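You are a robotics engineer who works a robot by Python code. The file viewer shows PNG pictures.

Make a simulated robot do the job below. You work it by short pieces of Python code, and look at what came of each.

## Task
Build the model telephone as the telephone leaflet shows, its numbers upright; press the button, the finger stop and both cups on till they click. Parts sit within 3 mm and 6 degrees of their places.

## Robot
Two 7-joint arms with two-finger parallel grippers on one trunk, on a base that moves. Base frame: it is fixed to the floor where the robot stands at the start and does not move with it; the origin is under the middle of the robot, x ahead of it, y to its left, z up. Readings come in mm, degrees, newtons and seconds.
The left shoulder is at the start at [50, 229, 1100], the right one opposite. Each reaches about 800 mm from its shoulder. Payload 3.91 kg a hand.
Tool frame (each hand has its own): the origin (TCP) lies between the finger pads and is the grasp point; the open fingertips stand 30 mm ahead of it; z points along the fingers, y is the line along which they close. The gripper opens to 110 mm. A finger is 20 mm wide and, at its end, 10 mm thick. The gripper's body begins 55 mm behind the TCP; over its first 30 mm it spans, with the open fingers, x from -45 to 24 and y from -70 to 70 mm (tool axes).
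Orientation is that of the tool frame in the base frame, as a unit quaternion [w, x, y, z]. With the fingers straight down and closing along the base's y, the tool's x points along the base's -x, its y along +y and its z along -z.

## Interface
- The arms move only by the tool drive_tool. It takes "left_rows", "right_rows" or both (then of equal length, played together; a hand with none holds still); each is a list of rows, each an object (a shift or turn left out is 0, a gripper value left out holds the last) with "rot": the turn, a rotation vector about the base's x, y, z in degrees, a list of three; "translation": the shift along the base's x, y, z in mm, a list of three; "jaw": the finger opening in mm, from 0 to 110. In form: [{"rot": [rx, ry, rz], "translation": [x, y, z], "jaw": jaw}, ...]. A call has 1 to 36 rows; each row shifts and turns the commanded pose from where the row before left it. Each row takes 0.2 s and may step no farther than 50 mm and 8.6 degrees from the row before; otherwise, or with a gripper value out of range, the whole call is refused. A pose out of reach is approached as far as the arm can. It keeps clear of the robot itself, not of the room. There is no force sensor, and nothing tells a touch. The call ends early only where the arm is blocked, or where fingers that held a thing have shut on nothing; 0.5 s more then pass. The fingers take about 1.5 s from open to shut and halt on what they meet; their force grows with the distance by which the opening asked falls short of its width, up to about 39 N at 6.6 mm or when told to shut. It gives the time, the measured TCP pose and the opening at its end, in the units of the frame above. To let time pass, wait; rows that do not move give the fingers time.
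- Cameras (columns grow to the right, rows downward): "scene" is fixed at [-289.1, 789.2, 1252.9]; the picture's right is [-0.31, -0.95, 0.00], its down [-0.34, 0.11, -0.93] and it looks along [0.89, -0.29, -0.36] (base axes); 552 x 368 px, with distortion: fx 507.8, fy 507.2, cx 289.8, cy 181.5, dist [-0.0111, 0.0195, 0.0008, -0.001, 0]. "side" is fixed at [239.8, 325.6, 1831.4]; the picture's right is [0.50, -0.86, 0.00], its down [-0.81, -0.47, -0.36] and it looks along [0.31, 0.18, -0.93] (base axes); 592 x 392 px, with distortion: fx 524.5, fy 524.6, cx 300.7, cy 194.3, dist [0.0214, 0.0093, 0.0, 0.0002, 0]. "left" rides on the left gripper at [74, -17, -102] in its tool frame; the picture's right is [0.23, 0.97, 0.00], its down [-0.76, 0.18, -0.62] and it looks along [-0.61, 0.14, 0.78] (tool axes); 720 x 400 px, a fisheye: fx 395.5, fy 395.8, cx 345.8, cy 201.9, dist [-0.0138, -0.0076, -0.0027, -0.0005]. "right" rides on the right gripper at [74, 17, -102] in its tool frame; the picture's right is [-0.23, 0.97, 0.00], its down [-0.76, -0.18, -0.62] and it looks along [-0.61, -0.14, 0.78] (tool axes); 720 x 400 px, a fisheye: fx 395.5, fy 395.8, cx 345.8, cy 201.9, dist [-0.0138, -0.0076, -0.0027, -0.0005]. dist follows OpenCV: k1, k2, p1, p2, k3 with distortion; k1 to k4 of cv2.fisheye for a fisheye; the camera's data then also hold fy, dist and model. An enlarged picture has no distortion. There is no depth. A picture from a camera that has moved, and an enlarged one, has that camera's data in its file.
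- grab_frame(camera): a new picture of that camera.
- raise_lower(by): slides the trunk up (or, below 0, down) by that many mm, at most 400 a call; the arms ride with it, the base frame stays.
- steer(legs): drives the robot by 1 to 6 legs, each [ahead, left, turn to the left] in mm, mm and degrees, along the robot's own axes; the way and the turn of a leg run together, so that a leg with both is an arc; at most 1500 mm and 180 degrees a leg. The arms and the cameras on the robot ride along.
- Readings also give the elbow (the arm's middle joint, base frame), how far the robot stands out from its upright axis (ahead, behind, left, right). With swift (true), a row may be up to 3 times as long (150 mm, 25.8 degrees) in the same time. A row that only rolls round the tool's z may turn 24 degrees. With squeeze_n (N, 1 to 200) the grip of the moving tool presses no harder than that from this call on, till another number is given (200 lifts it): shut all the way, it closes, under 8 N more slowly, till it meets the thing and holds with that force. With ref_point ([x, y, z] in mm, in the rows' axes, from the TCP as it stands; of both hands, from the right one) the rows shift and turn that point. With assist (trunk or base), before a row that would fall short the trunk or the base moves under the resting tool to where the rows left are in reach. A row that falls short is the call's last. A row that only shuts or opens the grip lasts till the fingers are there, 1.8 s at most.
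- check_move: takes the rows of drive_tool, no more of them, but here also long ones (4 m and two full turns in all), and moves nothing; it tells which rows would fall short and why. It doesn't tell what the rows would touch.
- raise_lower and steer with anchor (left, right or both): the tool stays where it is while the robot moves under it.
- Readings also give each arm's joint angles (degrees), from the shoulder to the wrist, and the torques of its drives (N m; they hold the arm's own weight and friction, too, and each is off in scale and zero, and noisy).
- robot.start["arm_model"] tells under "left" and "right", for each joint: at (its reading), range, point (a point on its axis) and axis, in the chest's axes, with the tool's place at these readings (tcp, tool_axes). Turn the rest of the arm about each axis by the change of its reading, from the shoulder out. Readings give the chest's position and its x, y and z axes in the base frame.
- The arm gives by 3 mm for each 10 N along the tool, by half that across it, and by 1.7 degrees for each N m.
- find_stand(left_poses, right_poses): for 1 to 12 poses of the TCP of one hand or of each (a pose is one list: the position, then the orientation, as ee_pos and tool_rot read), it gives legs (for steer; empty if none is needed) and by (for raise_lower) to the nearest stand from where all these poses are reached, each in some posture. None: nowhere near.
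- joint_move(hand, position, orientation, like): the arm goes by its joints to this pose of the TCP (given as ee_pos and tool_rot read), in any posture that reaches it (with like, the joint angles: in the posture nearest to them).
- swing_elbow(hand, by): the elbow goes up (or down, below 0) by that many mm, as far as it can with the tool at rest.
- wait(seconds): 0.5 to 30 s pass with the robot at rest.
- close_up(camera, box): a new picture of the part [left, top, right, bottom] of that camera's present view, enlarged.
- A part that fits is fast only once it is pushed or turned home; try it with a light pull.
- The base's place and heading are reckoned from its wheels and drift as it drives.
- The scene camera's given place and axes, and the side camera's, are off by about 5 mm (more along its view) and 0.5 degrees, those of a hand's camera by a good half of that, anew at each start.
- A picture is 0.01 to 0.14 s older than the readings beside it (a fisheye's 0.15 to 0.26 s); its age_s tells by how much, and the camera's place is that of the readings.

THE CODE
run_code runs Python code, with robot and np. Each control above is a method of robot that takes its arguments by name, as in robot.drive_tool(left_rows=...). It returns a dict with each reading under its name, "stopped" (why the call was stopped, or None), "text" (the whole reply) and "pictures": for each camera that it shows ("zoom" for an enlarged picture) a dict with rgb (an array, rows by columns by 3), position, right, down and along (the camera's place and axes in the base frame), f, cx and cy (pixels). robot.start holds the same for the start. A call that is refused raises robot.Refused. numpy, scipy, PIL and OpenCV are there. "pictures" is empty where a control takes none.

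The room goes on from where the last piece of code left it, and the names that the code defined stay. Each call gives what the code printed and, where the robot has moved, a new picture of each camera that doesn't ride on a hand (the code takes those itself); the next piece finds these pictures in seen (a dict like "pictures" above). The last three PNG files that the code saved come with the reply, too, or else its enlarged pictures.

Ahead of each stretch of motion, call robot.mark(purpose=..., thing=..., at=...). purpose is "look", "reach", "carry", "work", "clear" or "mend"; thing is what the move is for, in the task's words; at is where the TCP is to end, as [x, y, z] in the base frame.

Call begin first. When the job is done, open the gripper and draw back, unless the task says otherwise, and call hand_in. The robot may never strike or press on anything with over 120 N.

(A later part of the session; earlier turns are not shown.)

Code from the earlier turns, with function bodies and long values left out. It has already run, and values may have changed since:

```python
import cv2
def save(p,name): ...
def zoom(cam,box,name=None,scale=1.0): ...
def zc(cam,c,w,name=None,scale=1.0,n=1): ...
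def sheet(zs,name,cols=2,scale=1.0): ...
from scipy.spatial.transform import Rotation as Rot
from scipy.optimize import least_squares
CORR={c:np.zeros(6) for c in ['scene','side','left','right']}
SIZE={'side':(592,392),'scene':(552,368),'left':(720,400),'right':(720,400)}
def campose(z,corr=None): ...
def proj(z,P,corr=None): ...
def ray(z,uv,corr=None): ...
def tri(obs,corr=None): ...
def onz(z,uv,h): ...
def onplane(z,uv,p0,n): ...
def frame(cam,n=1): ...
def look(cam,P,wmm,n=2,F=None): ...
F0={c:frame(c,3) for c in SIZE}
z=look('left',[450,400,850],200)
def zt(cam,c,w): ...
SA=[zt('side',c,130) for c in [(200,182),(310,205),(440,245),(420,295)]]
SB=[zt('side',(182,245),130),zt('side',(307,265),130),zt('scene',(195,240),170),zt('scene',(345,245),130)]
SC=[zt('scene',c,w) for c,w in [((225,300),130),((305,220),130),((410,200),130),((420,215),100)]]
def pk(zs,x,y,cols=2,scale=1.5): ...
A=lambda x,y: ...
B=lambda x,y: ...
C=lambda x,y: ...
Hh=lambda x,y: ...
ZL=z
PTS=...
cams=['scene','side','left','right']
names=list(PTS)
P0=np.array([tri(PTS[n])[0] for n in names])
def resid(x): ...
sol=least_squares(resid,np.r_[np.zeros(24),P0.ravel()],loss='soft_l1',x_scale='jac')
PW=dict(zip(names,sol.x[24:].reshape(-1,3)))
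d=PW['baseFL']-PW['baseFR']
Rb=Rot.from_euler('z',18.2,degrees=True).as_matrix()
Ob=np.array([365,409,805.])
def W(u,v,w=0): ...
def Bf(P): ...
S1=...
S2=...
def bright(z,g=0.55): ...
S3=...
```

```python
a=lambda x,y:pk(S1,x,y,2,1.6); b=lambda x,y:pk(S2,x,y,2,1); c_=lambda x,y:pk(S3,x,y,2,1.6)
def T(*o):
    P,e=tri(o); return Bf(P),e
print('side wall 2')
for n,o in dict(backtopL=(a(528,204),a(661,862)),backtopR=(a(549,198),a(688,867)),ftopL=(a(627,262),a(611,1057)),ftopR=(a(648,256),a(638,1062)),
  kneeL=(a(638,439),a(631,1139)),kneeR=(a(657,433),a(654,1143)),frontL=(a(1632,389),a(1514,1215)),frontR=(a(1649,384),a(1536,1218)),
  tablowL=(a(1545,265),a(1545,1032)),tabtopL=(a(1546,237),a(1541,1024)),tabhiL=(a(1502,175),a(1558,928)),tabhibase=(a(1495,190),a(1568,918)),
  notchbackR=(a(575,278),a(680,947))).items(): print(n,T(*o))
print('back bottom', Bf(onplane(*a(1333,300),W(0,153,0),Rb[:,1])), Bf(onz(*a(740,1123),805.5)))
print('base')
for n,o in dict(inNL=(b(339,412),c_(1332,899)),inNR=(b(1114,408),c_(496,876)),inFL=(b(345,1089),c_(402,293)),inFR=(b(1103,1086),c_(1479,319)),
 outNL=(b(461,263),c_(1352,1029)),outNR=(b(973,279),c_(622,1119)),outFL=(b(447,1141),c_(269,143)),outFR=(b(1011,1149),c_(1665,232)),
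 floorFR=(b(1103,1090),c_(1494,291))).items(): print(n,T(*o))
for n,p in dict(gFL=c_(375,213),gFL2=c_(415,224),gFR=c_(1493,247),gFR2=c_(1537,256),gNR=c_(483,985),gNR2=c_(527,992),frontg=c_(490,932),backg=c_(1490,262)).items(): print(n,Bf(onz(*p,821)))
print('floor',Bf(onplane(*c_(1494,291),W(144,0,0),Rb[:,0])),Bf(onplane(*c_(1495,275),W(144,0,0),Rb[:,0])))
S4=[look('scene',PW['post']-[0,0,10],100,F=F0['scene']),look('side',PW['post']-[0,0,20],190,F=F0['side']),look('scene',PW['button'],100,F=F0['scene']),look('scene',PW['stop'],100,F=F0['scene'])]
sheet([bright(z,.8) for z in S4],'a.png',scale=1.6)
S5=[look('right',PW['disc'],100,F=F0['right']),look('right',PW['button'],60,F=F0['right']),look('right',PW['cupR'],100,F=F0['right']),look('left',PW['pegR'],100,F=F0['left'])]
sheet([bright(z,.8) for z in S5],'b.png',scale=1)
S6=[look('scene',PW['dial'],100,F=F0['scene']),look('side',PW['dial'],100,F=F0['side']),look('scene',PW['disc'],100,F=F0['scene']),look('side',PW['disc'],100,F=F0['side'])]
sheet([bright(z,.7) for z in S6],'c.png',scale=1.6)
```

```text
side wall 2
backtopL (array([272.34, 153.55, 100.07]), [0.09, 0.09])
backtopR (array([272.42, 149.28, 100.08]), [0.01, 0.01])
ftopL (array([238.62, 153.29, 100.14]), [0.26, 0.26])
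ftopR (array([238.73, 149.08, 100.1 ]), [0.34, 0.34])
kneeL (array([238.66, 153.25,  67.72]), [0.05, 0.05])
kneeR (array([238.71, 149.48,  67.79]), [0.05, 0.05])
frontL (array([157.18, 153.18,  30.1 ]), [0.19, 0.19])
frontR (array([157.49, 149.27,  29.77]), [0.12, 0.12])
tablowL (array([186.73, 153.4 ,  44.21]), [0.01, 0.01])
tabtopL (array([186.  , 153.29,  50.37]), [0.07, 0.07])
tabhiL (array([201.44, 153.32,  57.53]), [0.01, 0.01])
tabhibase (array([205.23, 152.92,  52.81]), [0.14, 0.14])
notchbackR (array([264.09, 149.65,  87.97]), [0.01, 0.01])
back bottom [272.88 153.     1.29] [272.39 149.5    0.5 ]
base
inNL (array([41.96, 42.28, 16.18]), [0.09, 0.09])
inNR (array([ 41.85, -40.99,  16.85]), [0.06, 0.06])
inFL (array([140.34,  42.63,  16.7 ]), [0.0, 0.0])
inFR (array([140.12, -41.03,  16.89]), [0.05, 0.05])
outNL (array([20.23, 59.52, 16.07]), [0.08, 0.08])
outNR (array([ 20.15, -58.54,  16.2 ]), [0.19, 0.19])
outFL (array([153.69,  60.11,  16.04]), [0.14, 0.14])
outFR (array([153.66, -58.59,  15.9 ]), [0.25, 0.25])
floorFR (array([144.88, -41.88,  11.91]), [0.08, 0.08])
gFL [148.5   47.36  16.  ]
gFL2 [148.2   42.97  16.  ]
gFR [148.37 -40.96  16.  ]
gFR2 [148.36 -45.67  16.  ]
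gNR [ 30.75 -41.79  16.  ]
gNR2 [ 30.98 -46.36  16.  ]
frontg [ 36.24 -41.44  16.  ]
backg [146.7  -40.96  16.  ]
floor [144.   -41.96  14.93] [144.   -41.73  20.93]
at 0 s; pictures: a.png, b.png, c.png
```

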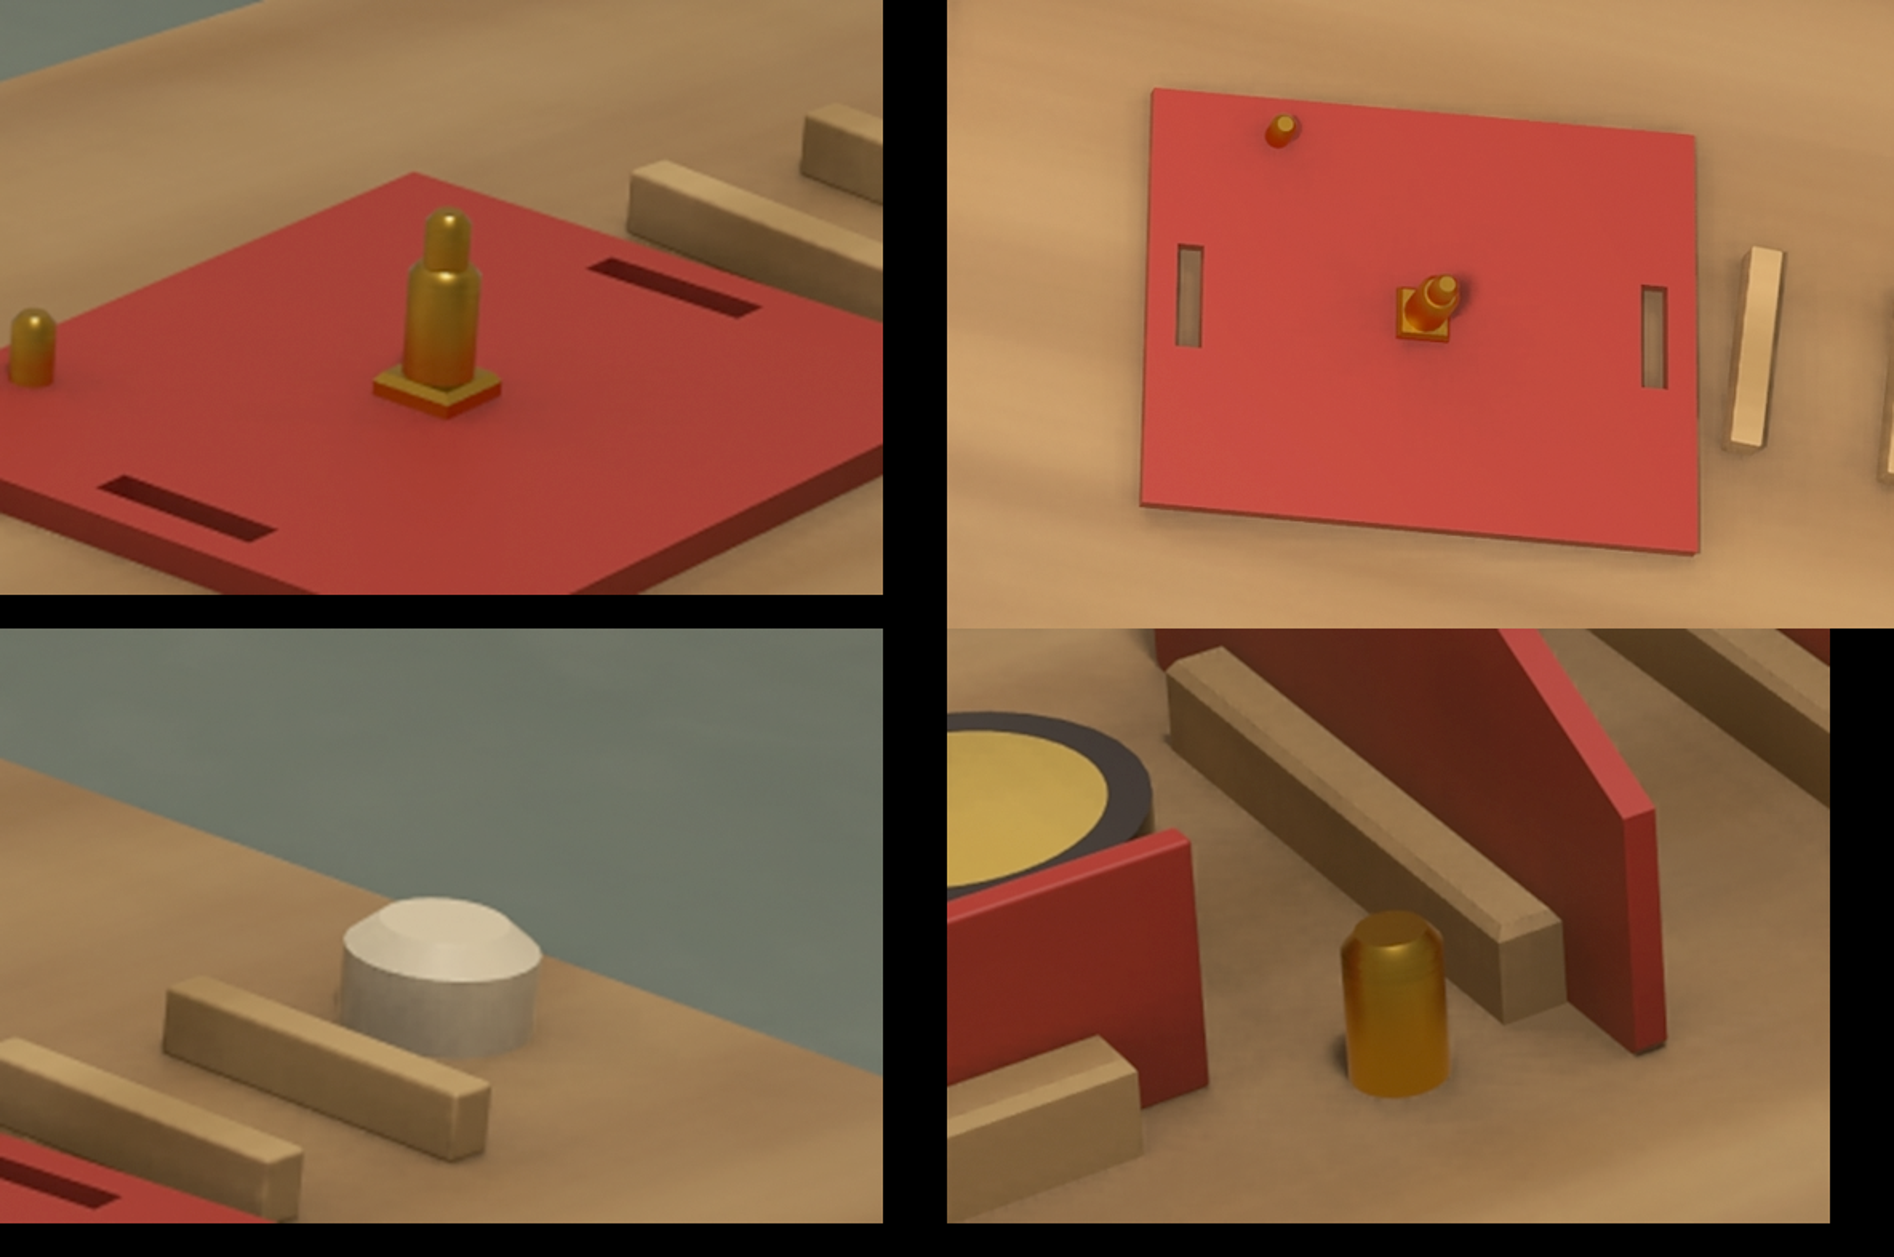

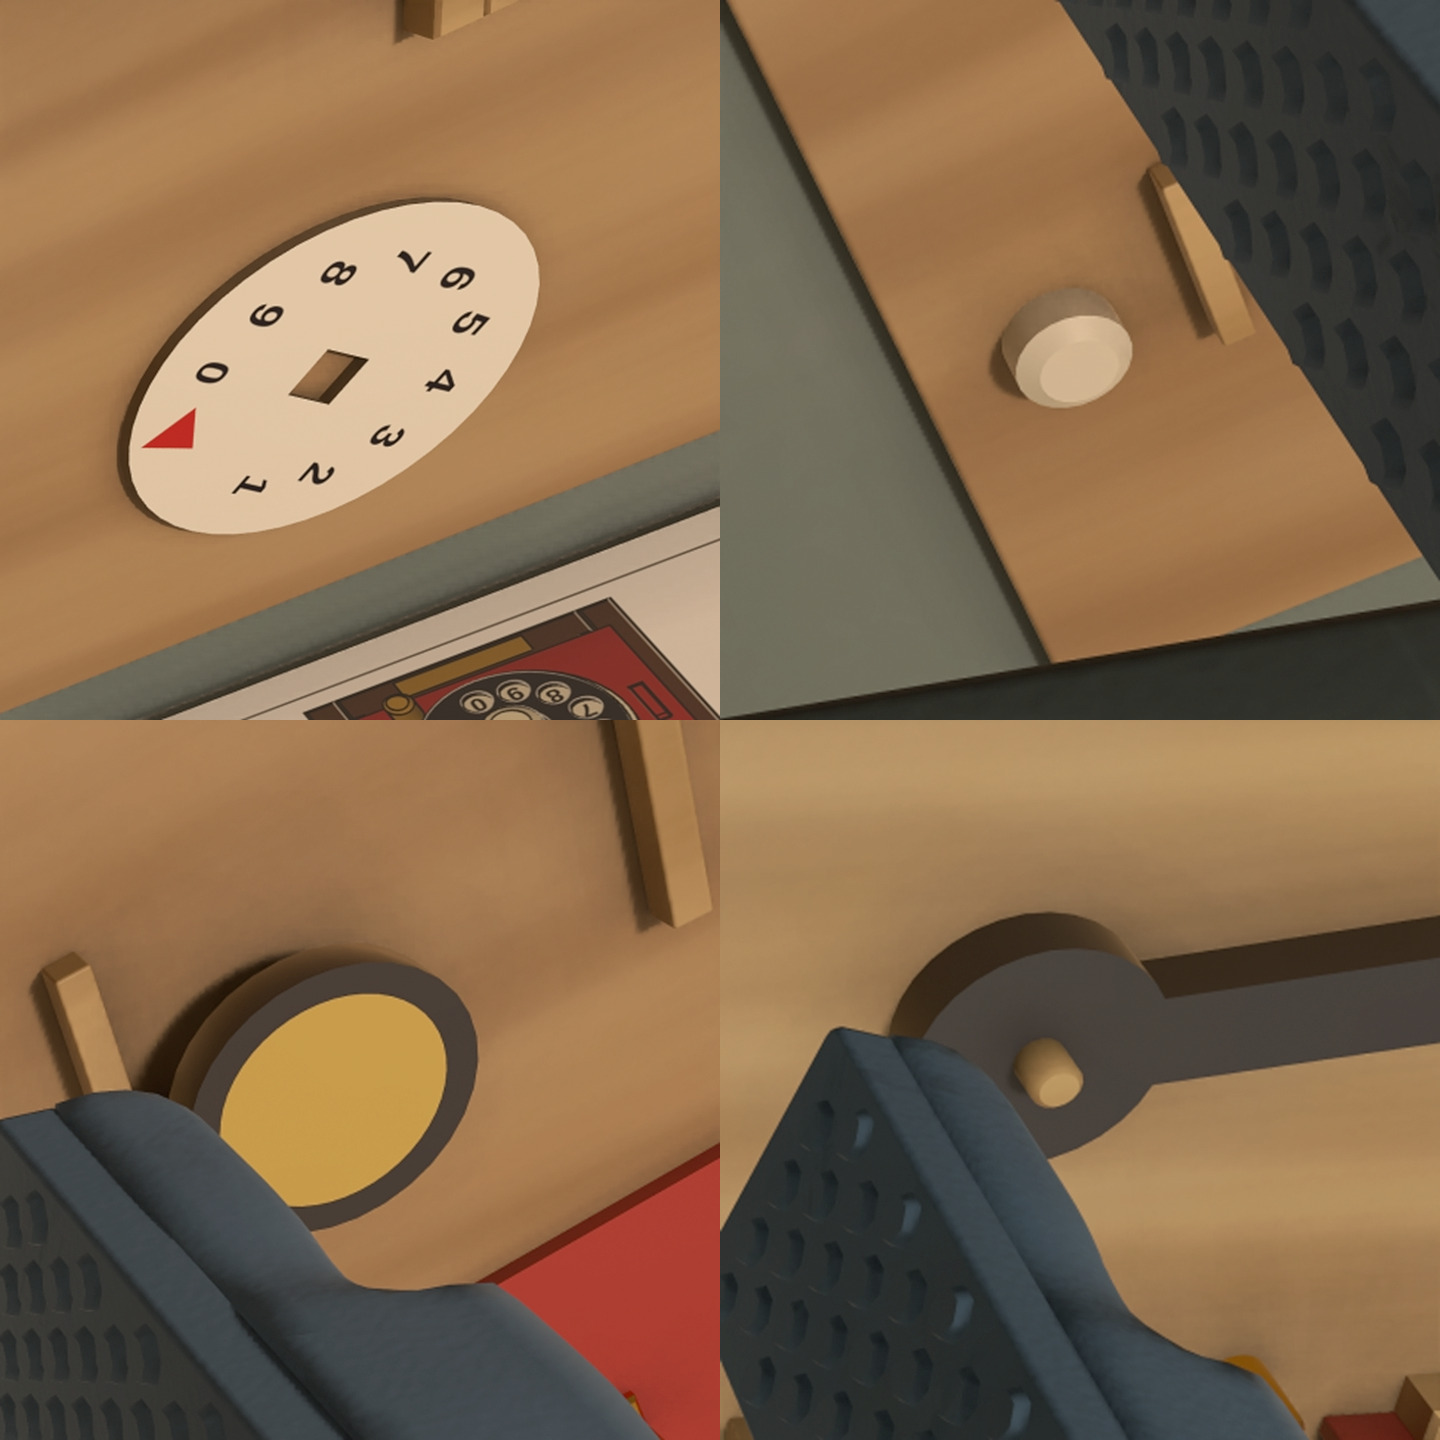

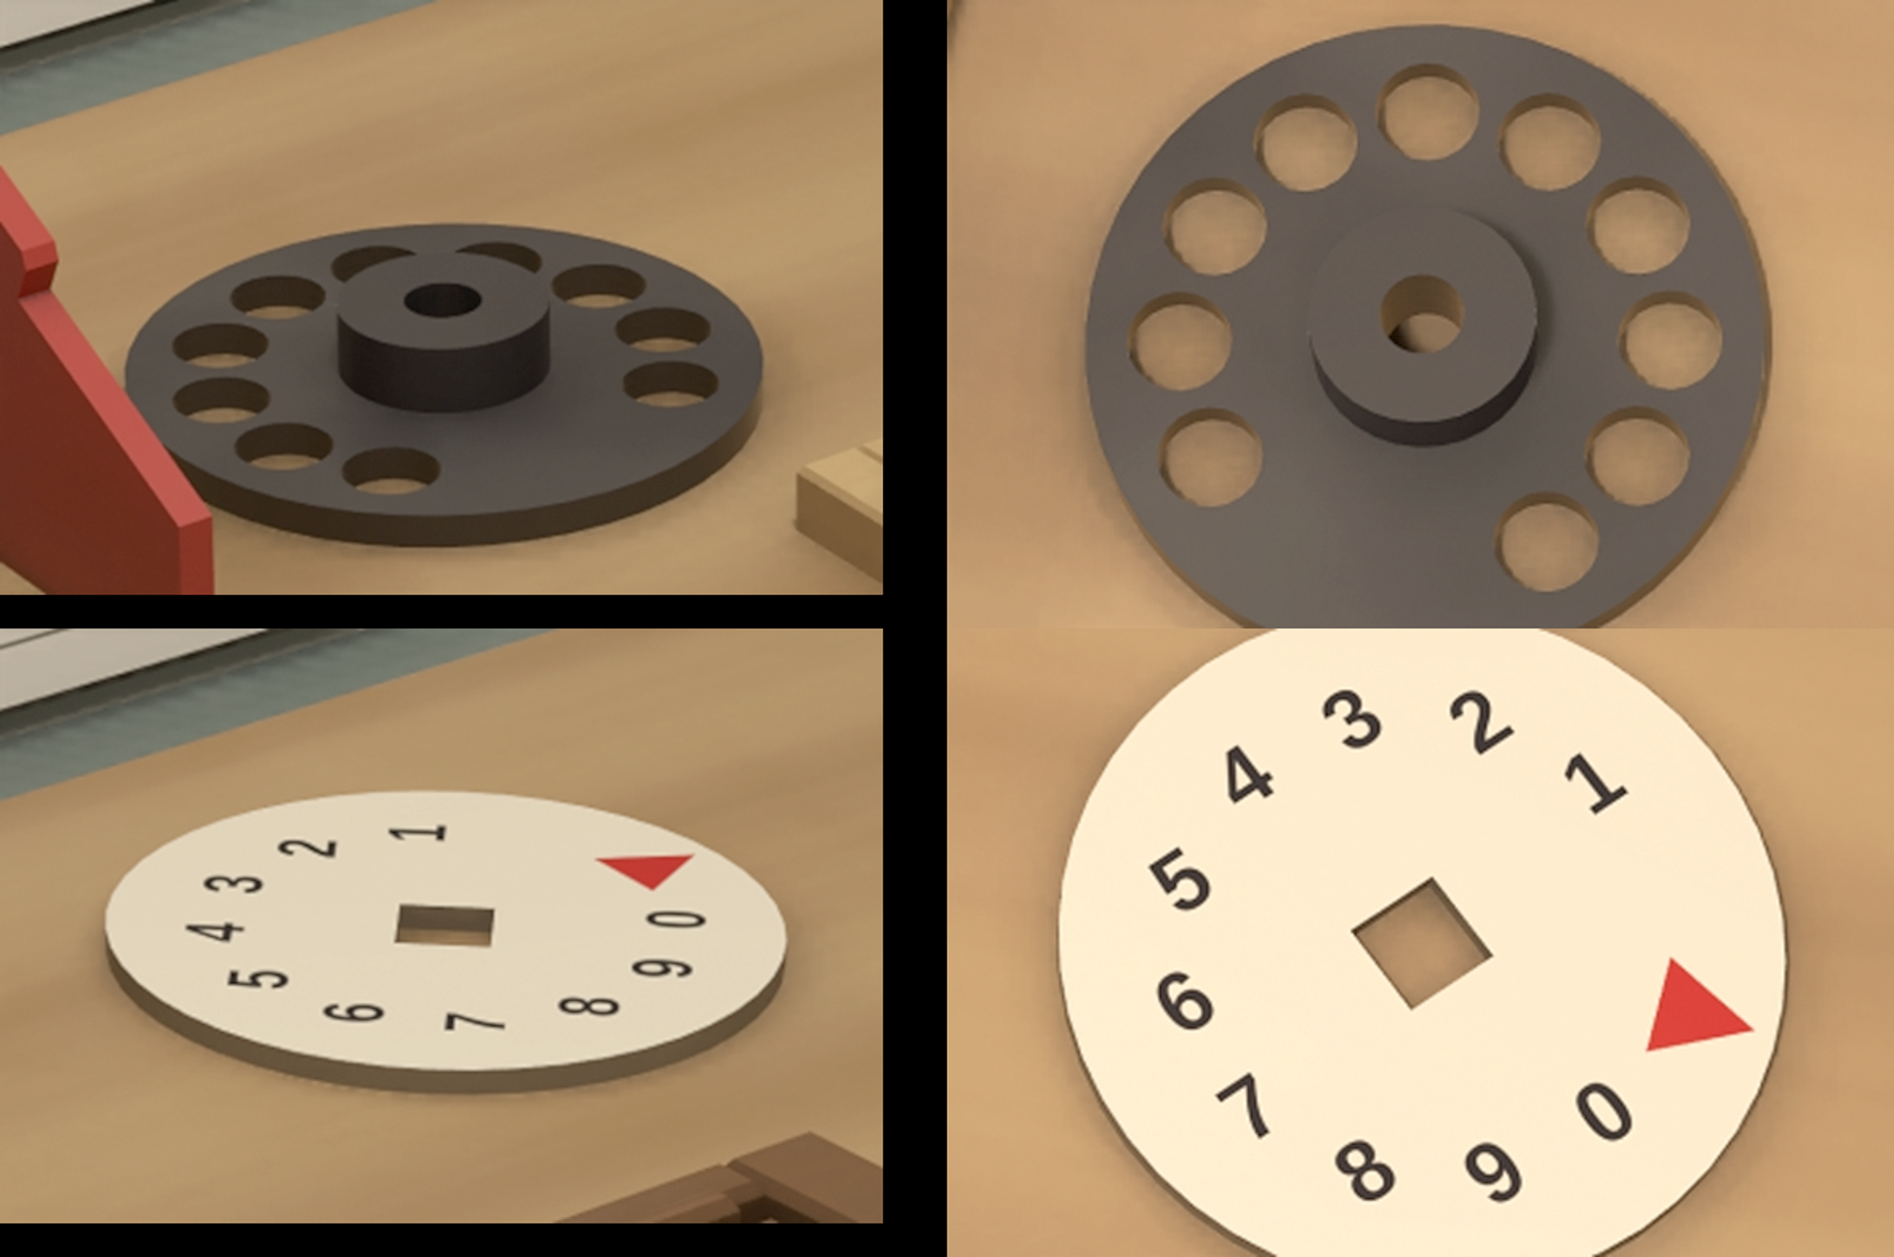

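```python
a=lambda x,y:pk(S4,x,y,2,1.6); b=lambda x,y:pk(S5,x,y,2,1); c_=lambda x,y:pk(S6,x,y,2,1.6)
print('slot', T(a(97,488),a(1178,243)),T(a(126,475),a(1204,246)),T(a(250,543),a(1175,346)),T(a(278,529),a(1201,348)),T(a(586,268),a(1641,285)),T(a(611,257),a(1667,286)),T(a(738,319),a(1641,387)),T(a(762,307),a(1668,390)))
zt_=807.5
cs=[onz(*a(*p),zt_) for p in [(1153,88),(1695,135),(1699,551),(1141,502)]]
ctr=np.mean(cs,0); ex=(cs[2]+cs[3]-cs[0]-cs[1]); ex/=np.linalg.norm(ex); Rt=np.array([ex,np.cross([0,0,1],ex),[0,0,1]]).T
print(Bf(ctr),np.degrees(np.arctan2(ex[1],ex[0]))-18.2)
loc=lambda P:(P-ctr)@Rt
print([loc(p) for p in cs])
print([loc(onz(*a(*p),zt_)) for p in [(1178,243),(1204,246),(1175,346),(1201,348),(1641,285),(1667,286),(1641,387),(1668,390)]])
print('posttop',loc(tri([a(448,212),a(1447,284)])[0]),'pegtop',loc(tri([a(34,312),a(1285,124)])[0]),'boss',loc(tri([a(446,418),a(1396,338)])[0]),loc(tri([a(500,395),a(1447,342)])[0]))
def vplane(z,uv,P):
    n=np.array(P)-z['position']; n[2]=0; n/=np.linalg.norm(n); Q=onplane(z,uv,P,n)
    return np.array([np.dot(Q-P,np.cross(n,[0,0,1])),Q[2]-P[2]])
Pp=tri([a(448,212),a(1447,284)])[0]; Pp[2]=zt_
print('post prof',[vplane(*a(*p),Pp) for p in [(426,226),(470,228),(424,262),(469,263),(408,275),(481,277),(404,372),(475,374),(374,379),(374,391)]])
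Pp=tri([a(34,312),a(1285,124)])[0]; Pp[2]=zt_
print('peg prof',[vplane(*a(*p),Pp) for p in [(11,327),(56,328),(10,377),(53,379)]])
Pp=tri([a(443,922),b(1079,370)])[0]; print(Bf(Pp)); 
print('button prof',[vplane(*a(*p),Pp) for p in [(375,918),(511,926),(343,941),(542,954),(340,1015),(535,1024)]])
Pp=tri([a(1391,930),A(456,440)])[0]; print(Bf(Pp)); 
print('stop prof',[vplane(*a(*p),Pp) for p in [(1355,931),(1427,929),(1341,955),(1443,950),(1348,1074),(1449,1069)]])
Pp=tri([c_(443,300),c_(1422,313)])[0]; print('dial',Bf(Pp)); 
print('dial prof',[vplane(*c_(*p),Pp) for p in [(404,301),(482,299),(337,302),(549,299),(338,365),(550,362),(125,372),(763,362),(762,394)]])
hs=np.array([Bf(onz(*c_(*p),Pp[2]-8))-Bf(Pp) for p in [(1546,541),(1637,456),(1670,340),(1638,225),(1549,141),(1428,111),(1305,142),(1214,226),(1180,341),(1210,457)]])
print(np.hypot(hs[:,0],hs[:,1]),np.degrees(np.arctan2(hs[:,1],hs[:,0])), np.linalg.norm(onz(*c_(1377,111),809)-onz(*c_(1479,111),809)))
sq=[tri(o)[0] for o in [(c_(400,904),c_(1432,877)),(c_(495,909),c_(1493,956)),(c_(491,947),c_(1412,1009)),(c_(394,942),c_(1351,931))]]
Pp=np.mean(sq,0); print('disc',Bf(Pp),[Bf(s)-Bf(Pp) for s in sq])
hs=np.array([Bf(onz(*c_(*p),Pp[2]))-Bf(Pp) for p in [(1594,782),(1480,720),(1352,718),(1245,776),(1181,879),(1185,1001),(1248,1108),(1364,1170),(1493,1172),(1604,1111),(1754,1030),(1671,958),(1647,1051),(1059,940),(1785,945)]])
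print(np.hypot(hs[:,0],hs[:,1]),np.degrees(np.arctan2(hs[:,1],hs[:,0])))
print('disc prof',[vplane(*c_(*p),Pp) for p in [(106,918),(106,942),(787,940),(785,962)]])
Pp=PW['cupR']; print('cup prof',[vplane(*C(*p),Pp) for p in [(1303,736),(1493,754),(1323,738),(1473,750),(1301,778),(1489,797),(1332,822),(1455,833)]])
Pp=PW['pegL']; print('handset prof',[vplane(*C(*p),Pp) for p in [(148,330),(185,328),(150,361),(186,358),(77,368),(260,352),(84,415),(262,398)]])
print([Bf(onz(*B(*p),817)) for p in [(249,229),(631,270),(237,281),(622,324)]])
print('leaflet', [T((F0['side'],p),(F0['scene'],q)) for p,q in [((405,176),(332,191)),((444,41),(295,70))]])
print('table edge',Bf(onz(*Hh(900,108),799)),Bf(onz(*Hh(1200,112),799)))
```

```text
slot (array([ 200.46, -172.59,    3.3 ]), [0.19, 0.19]) (array([ 200.94, -177.61,    3.33]), [0.13, 0.13]) (array([ 179.67, -174.87,    3.49]), [0.08, 0.08]) (array([ 180.31, -179.85,    3.56]), [0.07, 0.07]) (array([ 210.77, -262.04,    3.27]), [0.05, 0.05]) (array([ 211.62, -267.1 ,    3.11]), [0.12, 0.12]) (array([ 190.2 , -264.39,    3.23]), [0.15, 0.15]) (array([ 190.87, -269.48,    3.14]), [0.05, 0.05])
[ 195.98 -221.08    2.5 ] -173.35438540939134
[array([-42.06, -53.33,  -0.  ]), array([-42.12,  53.33,   0.  ]), array([41.99, 53.38,  0.  ]), array([ 42.19, -53.38,   0.  ])]
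[array([-10.49, -47.6 ,   0.  ]), array([-10.34, -42.52,   0.  ]), array([ 10.47, -47.66,   0.  ]), array([ 10.41, -42.62,   0.  ]), array([-10.25,  42.57,   0.  ]), array([-10.51,  47.63,   0.  ]), array([10.4 , 42.47,  0.  ]), array([10.52, 47.68,  0.  ])]
posttop [ 0.26 -0.12 22.8 ] pegtop [-33.89 -28.87   8.88] boss [ 5.28 -5.11  1.06] [5.21 4.85 0.86]
post prof [array([-2.31, 20.96]), array([ 2.47, 21.09]), array([-2.25, 16.64]), array([ 2.64, 16.91]), array([-3.89, 14.95]), array([ 4.05, 15.34]), array([-3.58,  3.27]), array([4.16, 3.66]), array([-6.81,  2.15]), array([-6.72,  0.71])]
peg prof [array([-2.46,  6.91]), array([2.5, 7.1]), array([-2.27,  0.85]), array([2.49, 0.91])]
[ 210.92 -342.81   10.98]
button prof [array([-6.73, -0.76]), array([ 7.74, -0.29]), array([-9.91, -3.79]), array([11.3 , -3.25]), array([ -9.51, -12.53]), array([ 11.29, -11.52])]
[170.86 231.05  17.79]
stop prof [array([-3.65,  0.15]), array([ 4.19, -0.45]), array([-5.35, -2.69]), array([ 5.78, -3.28]), array([ -5.52, -17.79]), array([  5.57, -18.41])]
dial [212.91  82.12  11.7 ]
dial prof [array([-4.31, -0.04]), array([ 4.48, -0.04]), array([-11.86,   0.05]), array([12.04, -0.25]), array([-11.92,  -7.89]), array([12.04, -8.2 ]), array([-35.97,  -8.09]), array([36.17, -8.89]), array([ 36.04, -12.95])]
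[26.08 26.08 25.96 25.99 26.07 26.13 26.16 26.18 26.06 26.15] [-138.05 -108.16  -78.08  -47.89  -17.64   12.21   42.32   72.28  102.19  132.21] 10.920266957473041
disc [237.95 -81.43   2.28] [array([7.51, 0.22, 0.  ]), array([ 0.14, -7.55, -0.09]), array([-7.49, -0.25,  0.  ]), array([-0.17,  7.58,  0.08])]
[26.15 26.13 26.19 26.04 26.13 25.9  26.23 25.97 26.01 25.98 35.63 26.06 25.91 38.12 38.05] [ -34.12   -3.79   26.2    55.64   85.84  116.14  145.82  176.17 -153.91 -123.53  -93.65  -81.54 -105.4   101.29  -78.26]
disc prof [array([-38.1 ,  -0.26]), array([-38.07,  -3.23]), array([38.41, -0.67]), array([38.28, -3.38])]
cup prof [array([-23.04,  -1.04]), array([23.08, -0.18]), array([-18.13,  -0.97]), array([18.22,  0.3 ]), array([-22.5 , -12.63]), array([ 23.34, -11.96]), array([-13.83, -23.8 ]), array([ 16.22, -22.88])]
handset prof [array([-4.18, -1.59]), array([ 3.87, -2.49]), array([-4.4 , -9.78]), array([  3.48, -10.41]), array([-20.28,  -8.75]), array([ 19.83, -11.77]), array([-19.87, -21.39]), array([ 19.43, -24.13])]
[array([ 86.82, 308.67,  12.  ]), array([ 97.94, 195.88,  12.  ]), array([ 71.02, 307.29,  12.  ]), array([ 81.74, 194.1 ,  12.  ])]
leaflet [(array([ 329.  , -168.23,   -6.71]), [1.28, 1.28]), (array([ 474.96, -167.94,  258.03]), [0.83, 0.83])]
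table edge [-21.35  99.41  -6.  ] [-26.51 282.98  -6.  ]
at 0 s; pictures: none, as the robot has not moved
```

```python
RD=np.diag([-1.,1,-1])
def Rz(a): return Rot.from_euler('z',a,degrees=True).as_matrix()
def Ry(a): return Rot.from_euler('y',a,degrees=True).as_matrix()
def Rx(a): return Rot.from_euler('x',a,degrees=True).as_matrix()
def quat(R):
    q=Rot.from_matrix(R).as_quat(); return [float(q[3]),float(q[0]),float(q[1]),float(q[2])]
def q2R(q): return Rot.from_quat([q[1],q[2],q[3],q[0]]).as_matrix()
def ori(yaw=0,slope=0): return Rb@Ry(-slope)@Rz(yaw)@RD
def ps(p,R): return [float(x) for x in p]+quat(R)
LP=[ps(W(227,207,65),ori()),ps(W(102,-45,73),ori()),ps(W(262,292,90),ori(-90)),ps(W(262,292,150),ori(-90)),ps(W(144,0,97),ori(-90)),ps(W(38,0,55),ori(-90)),ps(W(213,82,35),ori(-58)),ps(W(55,0,92),ori(0,25)),ps(W(221,260,40),ori()),ps(W(76,327,52),ori())]
RP=[ps(W(196,-221,37),ori(187)),ps(W(238,-81,30),ori(86)),ps(W(211,-343,33),ori()),ps(W(55,0,92),ori(0,25)),ps(W(95,-255,40),ori()),ps(W(91,177,52),ori(60)),ps(W(130,0,130),ori(90))]
def stand(LP,RP):
    r=robot.find_stand(left_poses=LP,right_poses=RP); return r
r=stand(LP,RP); print(r)
for du in [30,60,90,150]:
    sh=lambda L:[list(np.array(p[:3])+Rb[:,0]*du)+p[3:] for p in L]
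    print(du,stand(sh(LP),sh(RP))['text'])
print(Bf([0,0,805]))
```

```text
{'stopped': None, 'text': 'legs: [[0.0, 375.0, 0.0], [0.0, 0.0, 15.0]]\nby: 0.0', 'legs': [[0.0, 375.0, 0.0], [0.0, 0.0, 15.0]], 'by': 0.0, 'pictures': {}}
30 legs: None
by: None
60 legs: None
by: None
90 legs: None
by: None
150 legs: None
by: None
[-474.48 -274.54    0.  ]
at 0 s; pictures: scene, side
```

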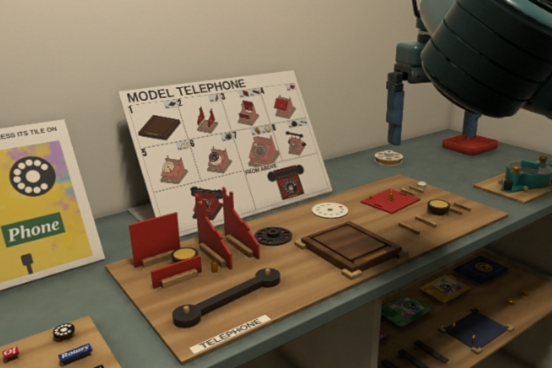

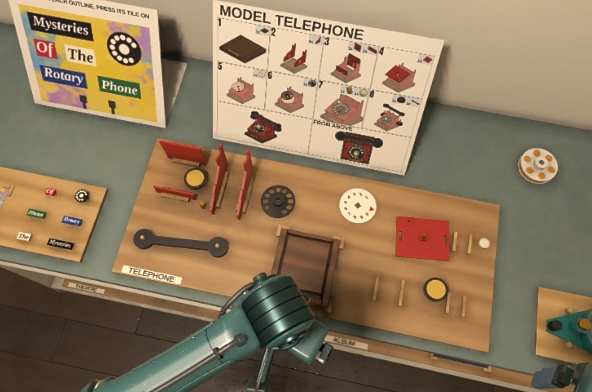

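```python
AM=robot.start['arm_model']
def fk(hand,q):
    m=AM[hand]; R=np.eye(3); t=np.zeros(3); pts=[]
    for i in range(7):
        ax=np.array(m['axis'][i]); ax=ax/np.linalg.norm(ax); p=np.array(m['point'][i])
        pts.append(R@p+t)
        Ri=Rot.from_rotvec(ax*np.radians(q[i]-m['at'][i])).as_matrix()
        t=R@(p-Ri@p)+t; R=R@Ri
    return R@np.array(m['tcp'])+t, R@np.array(m['tool_axes']).T, pts
def ik(hand,p,R,chest,Rch,q0,wmid=0.02):
    pc=(np.array(p)-chest)@Rch; Rc=Rch.T@R; rg=np.array(AM[hand]['range'])
    q0=np.clip(q0,rg[:,0]+.1,rg[:,1]-.1)
    def f(q):
        a,b,_=fk(hand,q)
        return np.r_[a-pc,np.degrees(Rot.from_matrix(b@Rc.T).as_rotvec())*3,wmid*(q-q0),1.0*((q-rg.mean(1))/(np.diff(rg,axis=1)[:,0]/2))**8]
    s=least_squares(f,q0,bounds=(rg[:,0],rg[:,1]))
    return s.x,np.linalg.norm(s.fun[:6]),Rch@fk(hand,s.x)[2][3]+chest
for v0 in [40]:
    ch=W(-357,v0,295)
    for hand,PP,q0 in [('left',LP,[60,70,20,70,100,-90,40]),('right',RP,[60,70,-20,70,-100,90,-40])]:
        for p in PP:
            q,e,el=ik(hand,p[:3],q2R(p[3:]),ch,Rb,np.array(q0,float)); print(hand,Bf(p[:3]),q.round(0),round(e,1),Bf(el).round(0))
```

```text
left [227. 207.  65.] [  68.   19.  -54.   64.   58. -104.   34.] 0.0 [-27. 357. 194.]
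left [102. -45.  73.] [  70.   -5.  -68.   72.   63. -105.   70.] 0.0 [-16. 223. 195.]
left [262. 292.  90.] [  75.   23.  -56.   50.   61. -101.  -70.] 0.0 [-23. 376. 230.]
left [262. 292. 150.] [  82.   23.  -58.   49.   65. -106.  -70.] 0.0 [-17. 376. 265.]
left [144.   0.  97.] [  75.    1.  -69.   69.   68. -103.  -27.] 0.0 [ -5. 254. 224.]
left [38.  0. 55.] [  68.    7.  -75.   95.   69. -103.   -7.] 0.0 [-17. 289. 184.]
left [213.  82.  35.] [ 69.   5. -61.  56.  57. -99. -14.] 0.0 [-14. 276. 191.]
left [55.  0. 92.] [  68.    7.  -75.  108.   46. -108.   87.] 0.0 [-18. 289. 182.]
left [221. 260.  40.] [  63.   26.  -51.   67.   57. -102.   29.] 0.0 [-46. 389. 178.]
left [ 76. 327.  52.] [  47.   53.  -44.  108.   69. -105.   42.] 0.0 [-153.  509.  171.]
right [ 196. -221.   37.] [  60.   34.  -51.   75. -120.  102.   22.] 0.0 [ -70. -349.  173.]
right [238. -81.  30.] [  63.    7.  -43.   55. -138.  103.  124.] 0.0 [ -26. -215.  166.]
right [ 211. -343.   33.] [  67.   44.  -61.   61. -110.   93. -167.] 0.0 [ -86. -391.  213.]
right [55.  0. 92.] [  75.   24.  -81.  120. -126.  100.  -90.] 0.0 [ -25. -298.  222.]
right [  95. -255.   40.] [  56.   55.  -57.  103. -108.   98. -139.] 0.0 [-144. -434.  197.]
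right [ 91. 177.  52.] [  51.  -23.  -43.   64. -156.  113.  172.] 10.0 [-79. -55. 132.]
right [130.   0. 130.] [  74.   14.  -64.   85. -108.  110.  154.] 0.0 [ -11. -247.  222.]
at 0 s; pictures: none, as the robot has not moved
```

```python
src=r'''
from scipy.ndimage import map_coordinates, gaussian_filter1d
class Mod:
    def __init__(s): s.P=[];s.T=[];s.tri=[];s.cyl=[]
    def seg(s,a,b,n=None,m=0.1):
        a=np.array(a,float);b=np.array(b,float);L=np.linalg.norm(b-a)
        n=n or 6
        for t in np.linspace(m,1-m,n): s.P.append(a+(b-a)*t); s.T.append((b-a)/L)
    def loop(s,pts,n=6,m=0.1):
        for i in range(len(pts)): s.seg(pts[i],pts[(i+1)%len(pts)],n[i] if hasattr(n,'__len__') else n,m)
    def rect(s,x0,x1,y0,y1,z,nx=6,ny=6,m=0.1): s.loop([(x0,y0,z),(x1,y0,z),(x1,y1,z),(x0,y1,z)],[nx,ny,nx,ny],m)
    def circ(s,c,r,n=24):
        for a in np.linspace(0,2*np.pi,n,endpoint=False):
            s.P.append(np.array(c,float)+r*np.array([np.cos(a),np.sin(a),0])); s.T.append(np.array([-np.sin(a),np.cos(a),0]))
    def solid(s,lo,hi):
        lo=np.array(lo,float);hi=np.array(hi,float);n=len(lo)
        for i in range(n):
            j=(i+1)%n; s.tri+=[[lo[i],lo[j],hi[j]],[lo[i],hi[j],hi[i]]]
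        for i in range(1,n-1): s.tri+=[[lo[0],lo[i],lo[i+1]],[hi[0],hi[i],hi[i+1]]]
    def box(s,x0,x1,y0,y1,z0,z1):
        q=[(x0,y0),(x1,y0),(x1,y1),(x0,y1)]; s.solid([p+(z0,) for p in q],[p+(z1,) for p in q])
    def drum(s,c,r0,r1,z0,z1,n=16,sil=0):
        an=np.linspace(0,2*np.pi,n,endpoint=False)
        s.solid([(c[0]+r0*np.cos(a),c[1]+r0*np.sin(a),z0) for a in an],[(c[0]+r1*np.cos(a),c[1]+r1*np.sin(a),z1) for a in an])
        if sil: s.cyl.append((c[0],c[1],r0,z0,z1,sil))
    def done(s):
        s.P=np.array(s.P).reshape(-1,3);s.T=np.array(s.T).reshape(-1,3);s.tri=np.array(s.tri).reshape(-1,3,3);return s
    def pts(s,eye):
        P=[s.P];T=[s.T]
        for x,y,r,z0,z1,n in s.cyl:
            d=np.array([eye[0]-x,eye[1]-y]);L=np.linalg.norm(d);a0=np.arctan2(d[1],d[0]);da=np.arccos(min(1,r/L))
            for a in (a0+da,a0-da):
                zz=np.linspace(z0+.15*(z1-z0),z1-.15*(z1-z0),n)
                P.append(np.c_[np.full(n,x+r*np.cos(a)),np.full(n,y+r*np.sin(a)),zz]);T.append(np.tile([0,0,1.],(n,1)))
        return np.vstack(P),np.vstack(T)
def m_base(d):
    m=Mod();H=d['H'];U=d['U'];V=d['V'];c=d['ch']
    for s in(1,-1):
        m.rect(-U,U,s*d['go'],s*V,H,20,3,.07); m.box(-U,U,s*d['go'],s*V,0,H)
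        m.seg((d['e0'],s*42.8,H),(d['e0'],s*46.2,H),3); m.seg((d['e1'],s*42.8,H),(d['e1'],s*46.2,H),3)
        m.seg((-U,s*(V+c),H-c),(U,s*(V+c),H-c),16); m.seg((-55,s*(d['go']-c),H-c),(60,s*(d['go']-c),H-c),16)
    m.rect(d['i0'],d['i1'],-d['gi'],d['gi'],H,18,16,.05); m.box(d['i0'],d['i1'],-d['gi'],d['gi'],0,H)
    m.rect(d['i0']-c,d['i1']+c,-d['gi']-c,d['gi']+c,H-c,18,16,.05)
    m.seg((-U,-46,H),(-U,46,H),12); m.seg((U,-46,H),(U,46,H),12); m.seg((-U-c,-46,H-c),(-U-c,46,H-c),12)
    m.box(-U,d['e0'],-48,48,0,H); m.box(d['e1'],U,-48,48,0,H); m.box(d['e0'],-51.3,-42,42,0,H); m.box(59.5,62,-42,42,0,H)
    m.rect(d['b0'],d['b1'],-d['bv'],d['bv'],H+d['bh'],4,12)
    return m.done()
def m_side(d):
    m=Mod();L=d['L'];h=d['h0'];a=np.radians(d['a']);t=d['t']/2;H=d['H'];k=d['k']
    e=np.array([np.cos(a),np.sin(a)]);n=np.array([-np.sin(a),np.cos(a)]);o=np.array([0,h])
    s0=d['s0'];s1=d['s1'];th=d['th'];n0=d['n0'];n1=d['n1'];nh=d['nh']
    kn=(k,h+k*np.tan(a))
    E=[((0,0),(0,h),8),(o,o+e*s0,8),(o+e*(s0+1.5)+n*th,o+e*(s1-1.5)+n*th,6),(o+e*s1,kn,8),(kn,(k,H),8),((k,H),(n0-2,H),2),((n0,H-4),(n0,nh),3),((n0,nh),(n1,nh),4),((n1,nh),(n1,H-4),3),((n1+2,H),(L,H),2),((L,H),(L,0),20),((L,0),(0,0),24),(o+e*s0+n*.3,o+e*s0+n*2.7,2),(o+e*s1+n*.3,o+e*s1+n*2.7,2)]
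    for y in(t,-t):
        for p,q,nn in E: m.seg((p[0],y,p[1]),(q[0],y,q[1]),nn,.06 if nn>6 else .2)
    for p in [(0,0),(0,h),kn,(k,H),(L,H),o+e*s0,(n1,nh)]: m.seg((p[0],-t,p[1]),(p[0],t,p[1]),4,.3)
    for poly in [[(0,0),(0,h),kn,(k,0)],[(k,0),(k,nh),(L,nh),(L,0)],[(k,nh),(k,H),(n0-2,H),(n0,H-4),(n0,nh)],[(n1,nh),(n1,H-4),(n1+2,H),(L,H),(L,nh)],[o+e*s0,o+e*(s0+1)+n*th,o+e*(s1-1)+n*th,o+e*s1]]:
        m.solid([(p[0],-t,p[1]) for p in poly],[(p[0],t,p[1]) for p in poly])
    return m.done()
def m_panel(d):
    m=Mod();t=d['t']/2;w=d['w']/2;H=d['H']
    m.rect(-t,t,-w,w,0,2,16);m.rect(-t,t,-w,w,H,2,16)
    for x in(t,-t):
        for y in(w,-w): m.seg((x,y,0),(x,y,H),12)
    m.box(-t,t,-w,w,0,H);return m.done()
def m_top(d):
    m=Mod();a=d['a'];b=d['b'];t=d['t']
    m.rect(-a,a,-b,b,t,16,20,.04);m.rect(-a,a,-b,b,0,10,12,.05)
    for s in(1,-1):
        m.rect(-d['sl'],d['sl'],s*d['si'],s*d['so'],t,7,3,.2); m.rect(-d['sl'],d['sl'],s*d['si'],s*d['so'],0,5,2,.25)
        m.box(-a,a,s*d['so'],s*b,0,t); m.box(-a,-d['sl'],s*d['si'],s*d['so'],0,t); m.box(d['sl'],a,s*d['si'],s*d['so'],0,t)
    m.box(-a,a,-d['si'],d['si'],0,t)
    q=d['q'];m.rect(-q,q,-q,q,t,4,4,.2);m.box(-q,q,-q,q,t,t+2)
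    m.drum((0,0),d['r1'],d['r1'],t+3,t+14.5,10,6);m.drum((0,0),d['r2'],d['r2'],t+16,t+20.5,8,4);m.drum((d['px'],d['py']),d['r2'],d['r2'],t,t+6.5,8,5)
    return m.done()
def m_disc(d):
    m=Mod();r=d['r'];t=d['t'];q=d['q']
    m.circ((0,0,t),r,48);m.circ((0,0,0),r,48);m.rect(-q,q,-q,q,t,7,7,.15)
    A=np.radians(d['ta']); pol=lambda r_,a:(r_*np.cos(a),r_*np.sin(a),t)
    m.loop([pol(d['t1'],A),pol(d['t0'],A+np.radians(d['tw'])),pol(d['t0'],A-np.radians(d['tw']))],5,.2)
    for k in range(4):
        an=np.radians(45+90*k+np.linspace(0,90,7)); poly=[(q*2**.5*np.cos(an[0]),q*2**.5*np.sin(an[0]))]+[(r*np.cos(a),r*np.sin(a)) for a in an]+[(q*2**.5*np.cos(an[-1]),q*2**.5*np.sin(an[-1]))]
        m.solid([p+(0,) for p in poly],[p+(t,) for p in poly])
    return m.done()
def m_dial(d):
    m=Mod();r=d['r'];t=d['t']
    m.circ((0,0,t),r,48);m.circ((0,0,0),r,48);m.drum((0,0),r,r,0,t,24)
    for k in range(10):
        a=np.radians(-80+30*k);m.circ((d['rh']*np.cos(a),d['rh']*np.sin(a),t),d['h'],10)
    m.circ((0,0,d['H']),d['hub'],24);m.circ((0,0,d['H']),d['bore'],20);m.drum((0,0),d['hub'],d['hub'],t,d['H'],16,4)
    return m.done()
def m_knob(d):
    m=Mod();m.circ((0,0,0),d['r'],24);m.circ((0,0,d['h']),d['r'],24);m.circ((0,0,d['H']),d['rt'],20)
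    m.drum((0,0),d['r'],d['r'],0,d['h'],16,7);m.drum((0,0),d['r'],d['rt'],d['h'],d['H'],16);return m.done()
def m_cup(d):
    m=Mod();m.circ((0,0,d['H']),d['r'],40);m.circ((0,0,d['Hy']),d['ry'],40);m.circ((0,0,d['h']),d['r'],32)
    m.drum((0,0),d['r'],d['r'],d['h'],d['H'],20,5);m.drum((0,0),15,d['r'],0,d['h'],20);return m.done()
def m_hand(d):
    m=Mod();t=d['t'];w=d['w'];s_=d['s'];r=d['r']
    for s in(1,-1):
        for z in(0,t):
            for a in np.radians(np.linspace(-58,238,30)):
                m.P.append(np.array([r*np.cos(a),s*(s_+r*np.sin(a)),z]));m.T.append(np.array([-np.sin(a),s*np.cos(a),0]))
            m.seg((s*w,-56,z),(s*w,56,z),20,.03)
        m.drum((0,s*s_),r,r,0,t,20,4);m.drum((0,s*s_),d['rp'],d['rp'],t,t+8,12,5); m.circ((0,s*s_,t),d['rp'],16)
    m.box(-w,w,-58,58,0,t);return m.done()
def m_grip(gap):
    m=Mod();g=gap/2
    for s in(1,-1): m.box(-10.5,10.5,s*g,s*(g+10),5,30.3); m.box(-11,11,s*g,s*(g+16),-55,5)
    m.box(-45,24,-70,70,-200,-55); return m.done()
BUILD=dict(base=m_base,side=m_side,back=m_panel,front=m_panel,top=m_top,disc=m_disc,dial=m_dial,button=m_knob,stop=m_knob,cup=m_cup,hand=m_hand)
KIND=dict(base='base',s1='side',s2='side',back='back',front='front',top='top',disc='disc',dial='dial',button='button',stop='stop',cupL='cup',cupR='cup',hand='hand')
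def hidden(eye,P,TR,eps=0.5):
    if len(TR)==0 or len(P)==0: return np.zeros(len(P),bool)
    D=P-eye;L=np.linalg.norm(D,axis=1);D=D/L[:,None]
    e1=TR[:,1]-TR[:,0];e2=TR[:,2]-TR[:,0];s=eye-TR[:,0]
    n=np.cross(e2,e1);q=np.cross(s,e1);w=np.cross(e2,s)
    det=D@n.T;det[np.abs(det)<1e-9]=1e-9
    u=(D@w.T)/det;v=(D@q.T)/det;t=np.einsum('ij,ij->i',e2,q)[None]/det
    return ((u>=0)&(v>=0)&(u+v<=1)&(t>1)&(t<L[:,None]-eps)).any(1)
def pj(z,cp,P):
    Q=(P-cp[1])@cp[0]; f=z['f']; 
    if z.get('model')=='fisheye':
        r=np.maximum(np.hypot(Q[:,0],Q[:,1]),1e-9); th=np.arctan2(r,Q[:,2]); k=z['dist']
        td=th*(1+k[0]*th**2+k[1]*th**4+k[2]*th**6+k[3]*th**8)
        return np.c_[f*Q[:,0]/r*td+z['cx'],z['fy']*Q[:,1]/r*td+z['cy']]
    return np.c_[f*Q[:,0]/Q[:,2]+z['cx'],f*Q[:,1]/Q[:,2]+z['cy']]
def seek(z,uv,nn,rad,thr=2.0):
    if 'flt' not in z: z['flt']=(255*(z['rgb']/255.)**0.8).astype(np.float32)
    im=z['flt'];ds=np.arange(-rad-2,rad+2.01,.5);tt=np.c_[-nn[:,1],nn[:,0]]
    G=uv[:,None,None,:]+ds[None,:,None,None]*nn[:,None,None,:]+np.array([-2,-1,0,1,2.])[None,None,:,None]*tt[:,None,None,:]
    pr=np.stack([map_coordinates(im[...,c],[G[...,1],G[...,0]],order=1,mode='nearest').mean(2) for c in range(3)],-1)
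    g=np.linalg.norm(gaussian_filter1d(pr,1.3,axis=1,order=1),axis=2)*2
    pkm=np.zeros_like(g,bool);pkm[:,1:-1]=(g[:,1:-1]>g[:,:-2])&(g[:,1:-1]>=g[:,2:])&(g[:,1:-1]>thr)
    pkm&=(np.abs(ds)<=rad)[None]; pkm&=g>0.25*g.max(1,keepdims=True)
    sc=np.where(pkm,np.sqrt(g)*np.exp(-ds**2/(2*(rad*.6)**2))[None],0);i=sc.argmax(1);ok=sc.max(1)>0
    i=np.clip(i,1,len(ds)-2);k=np.arange(len(i));a,b,c=g[k,i-1],g[k,i],g[k,i+1]
    off=ds[i]+.25*(a-c)/np.minimum(a-2*b+c,-1e-6)
    return off,ok,b
def upd(p,x,c=None):
    R,t=p;dR=Rot.from_rotvec(np.radians(x[:3])).as_matrix()
    cw=t if c is None else R@c+t
    return dR@R,dR@(t-cw)+cw+x[3:]
def mul(a,b): return a[0]@b[0],a[0]@b[1]+a[1]
def inv(a): return a[0].T,-a[0].T@a[1]
def tris(POSE,MODS,extra=()):
    return np.vstack([MODS[KIND[n]].tri@p[0].T+p[1] for n,p in POSE.items()]+[STATIC.tri]+list(extra))
def samples(z,cp,n,POSE,MODS,TR):
    R,t=POSE[n];eye=(cp[1]-t)@R;P,T=MODS[KIND[n]].pts(eye);Pw=P@R.T+t;Tw=T@R.T
    uv=pj(z,cp,Pw);H,W_=z['rgb'].shape[:2]
    idx=np.where((uv[:,0]>5)&(uv[:,0]<W_-6)&(uv[:,1]>5)&(uv[:,1]<H-6)&((Pw-cp[1])@cp[0][:,2]>10))[0]
    idx=idx[~hidden(cp[1],Pw[idx],TR)]
    d=pj(z,cp,Pw[idx]+Tw[idx]*.1)-uv[idx];d/=np.maximum(np.linalg.norm(d,axis=1),1e-9)[:,None]
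    return idx,uv[idx],np.c_[-d[:,1],d[:,0]],eye
def overlay(z,cp,names,POSE,MODS,TR,g=.75,k=1.5):
    im=(255*(z['rgb']/255.)**g).astype(np.uint8);im=cv2.resize(im,None,fx=k,fy=k,interpolation=cv2.INTER_CUBIC)
    for n in names:
        idx,uv,nn,_=samples(z,cp,n,POSE,MODS,TR)
        for p,q in zip((uv+.5)*k-.5,nn):
            t=np.array([-q[1],q[0]])*1.5
            cv2.line(im,tuple(int(v) for v in (p-t)*16),tuple(int(v) for v in (p+t)*16),(0,255,255),1,cv2.LINE_AA,4)
    return im
def eul(R): return Rot.from_matrix(R).as_euler('xyz',degrees=True)
'''
open('lib1.py','w').write(src); exec(src)
DIM=dict(base=dict(H=16,U=66.6,V=59.1,ch=.8,go=48.3,gi=41.7,i0=-45,i1=53.2,e0=-56.1,e1=61.3,b0=-65.5,b1=-57.5,bv=25,bh=.4),
 side=dict(L=115.2,h0=30,a=25,t=4,H=100,k=81.4,s0=32.8,s1=53,th=5,n0=90,n1=106.8,nh=88),
 back=dict(t=4,w=85,H=80),front=dict(t=4,w=85,H=31),top=dict(a=42,b=53.2,t=3,sl=10.4,si=42.5,so=47.5,q=5,r1=4,r2=2.5,px=-34,py=-28.8),
 disc=dict(r=38,t=3,q=5.35,ta=-140,t0=26,t1=35.8,tw=12),dial=dict(r=36,t=4,rh=26,h=5.4,H=12,hub=12,bore=4.4),
 button=dict(r=10.5,h=9,H=12,rt=7.3),stop=dict(r=5.5,h=15,H=18,rt=3.9),cup=dict(r=23,H=20,Hy=20.3,ry=18,h=9),hand=dict(t=12,w=8,s=75,r=20,rp=4))
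MODS={k:BUILD[k](d) for k,d in DIM.items()}
def P3(yaw,u,v,w=0): return Rz(yaw),np.array([u,v,w],float)
pl,pr=Bf(PW['pegL']),Bf(PW['pegR'])
POSE=dict(base=P3(-.1,86.9,.65),s1=P3(-.1,157.2,206.4),s2=P3(-.1,157.2,151.3),back=P3(0,*((Bf(PW['backTL'])+Bf(PW['backTR']))[:2]/2+[2,0])),front=P3(0,*((Bf(PW['frTL'])+Bf(PW['frTR']))[:2]/2+[2,0])),
 top=P3(-173.35,196,-221.1),disc=P3(46.3,237.95,-81.43),dial=P3(-57.9,212.9,82.1),button=P3(0,210.9,-342.8),stop=P3(0,170.9,231),cupL=P3(0,*Bf(PW['cupL'])[:2]),cupR=P3(0,*Bf(PW['cupR'])[:2]),
 hand=P3(np.degrees(np.arctan2(*(pl-pr)[[1,0]]))-90,*((pl+pr)[:2]/2)))
STATIC=Mod()
for v in (206.4,151.3):
    for s in(1,-1): STATIC.box(174,256,v+s*2.5,v+s*10.5,0,12)
for n in('back','front'):
    u,v,_=POSE[n][1]
    for s in(1,-1): STATIC.box(u+s*2.5,u+s*10.5,v-31,v+31,0,12)
for su in(1,-1):
    for sv in(1,-1):
        STATIC.box(86.9+su*52,86.9+su*76,sv*60.5+.6,sv*68.5+.6,0,8); STATIC.box(86.9+su*68,86.9+su*76,sv*44+.6,sv*60.5+.6,0,8)
STATIC.done()
def toB(p): return Rb.T@p[0],Bf(p[1])
CP={c:toB(campose(F0[c])) for c in cams}
IM=SA+SB+SC+S1+S2+S3+S4+S5+S6+[ZL]
for z in IM: z['key']=z['cam']
TR=tris(POSE,MODS)
sheet([overlay(z,CP[z['key']],list(POSE),POSE,MODS,TR) for z in [SA[0],SB[2],SC[0],SC[2]]],'a.png')
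```

```text
at 0 s; pictures: a.png
```

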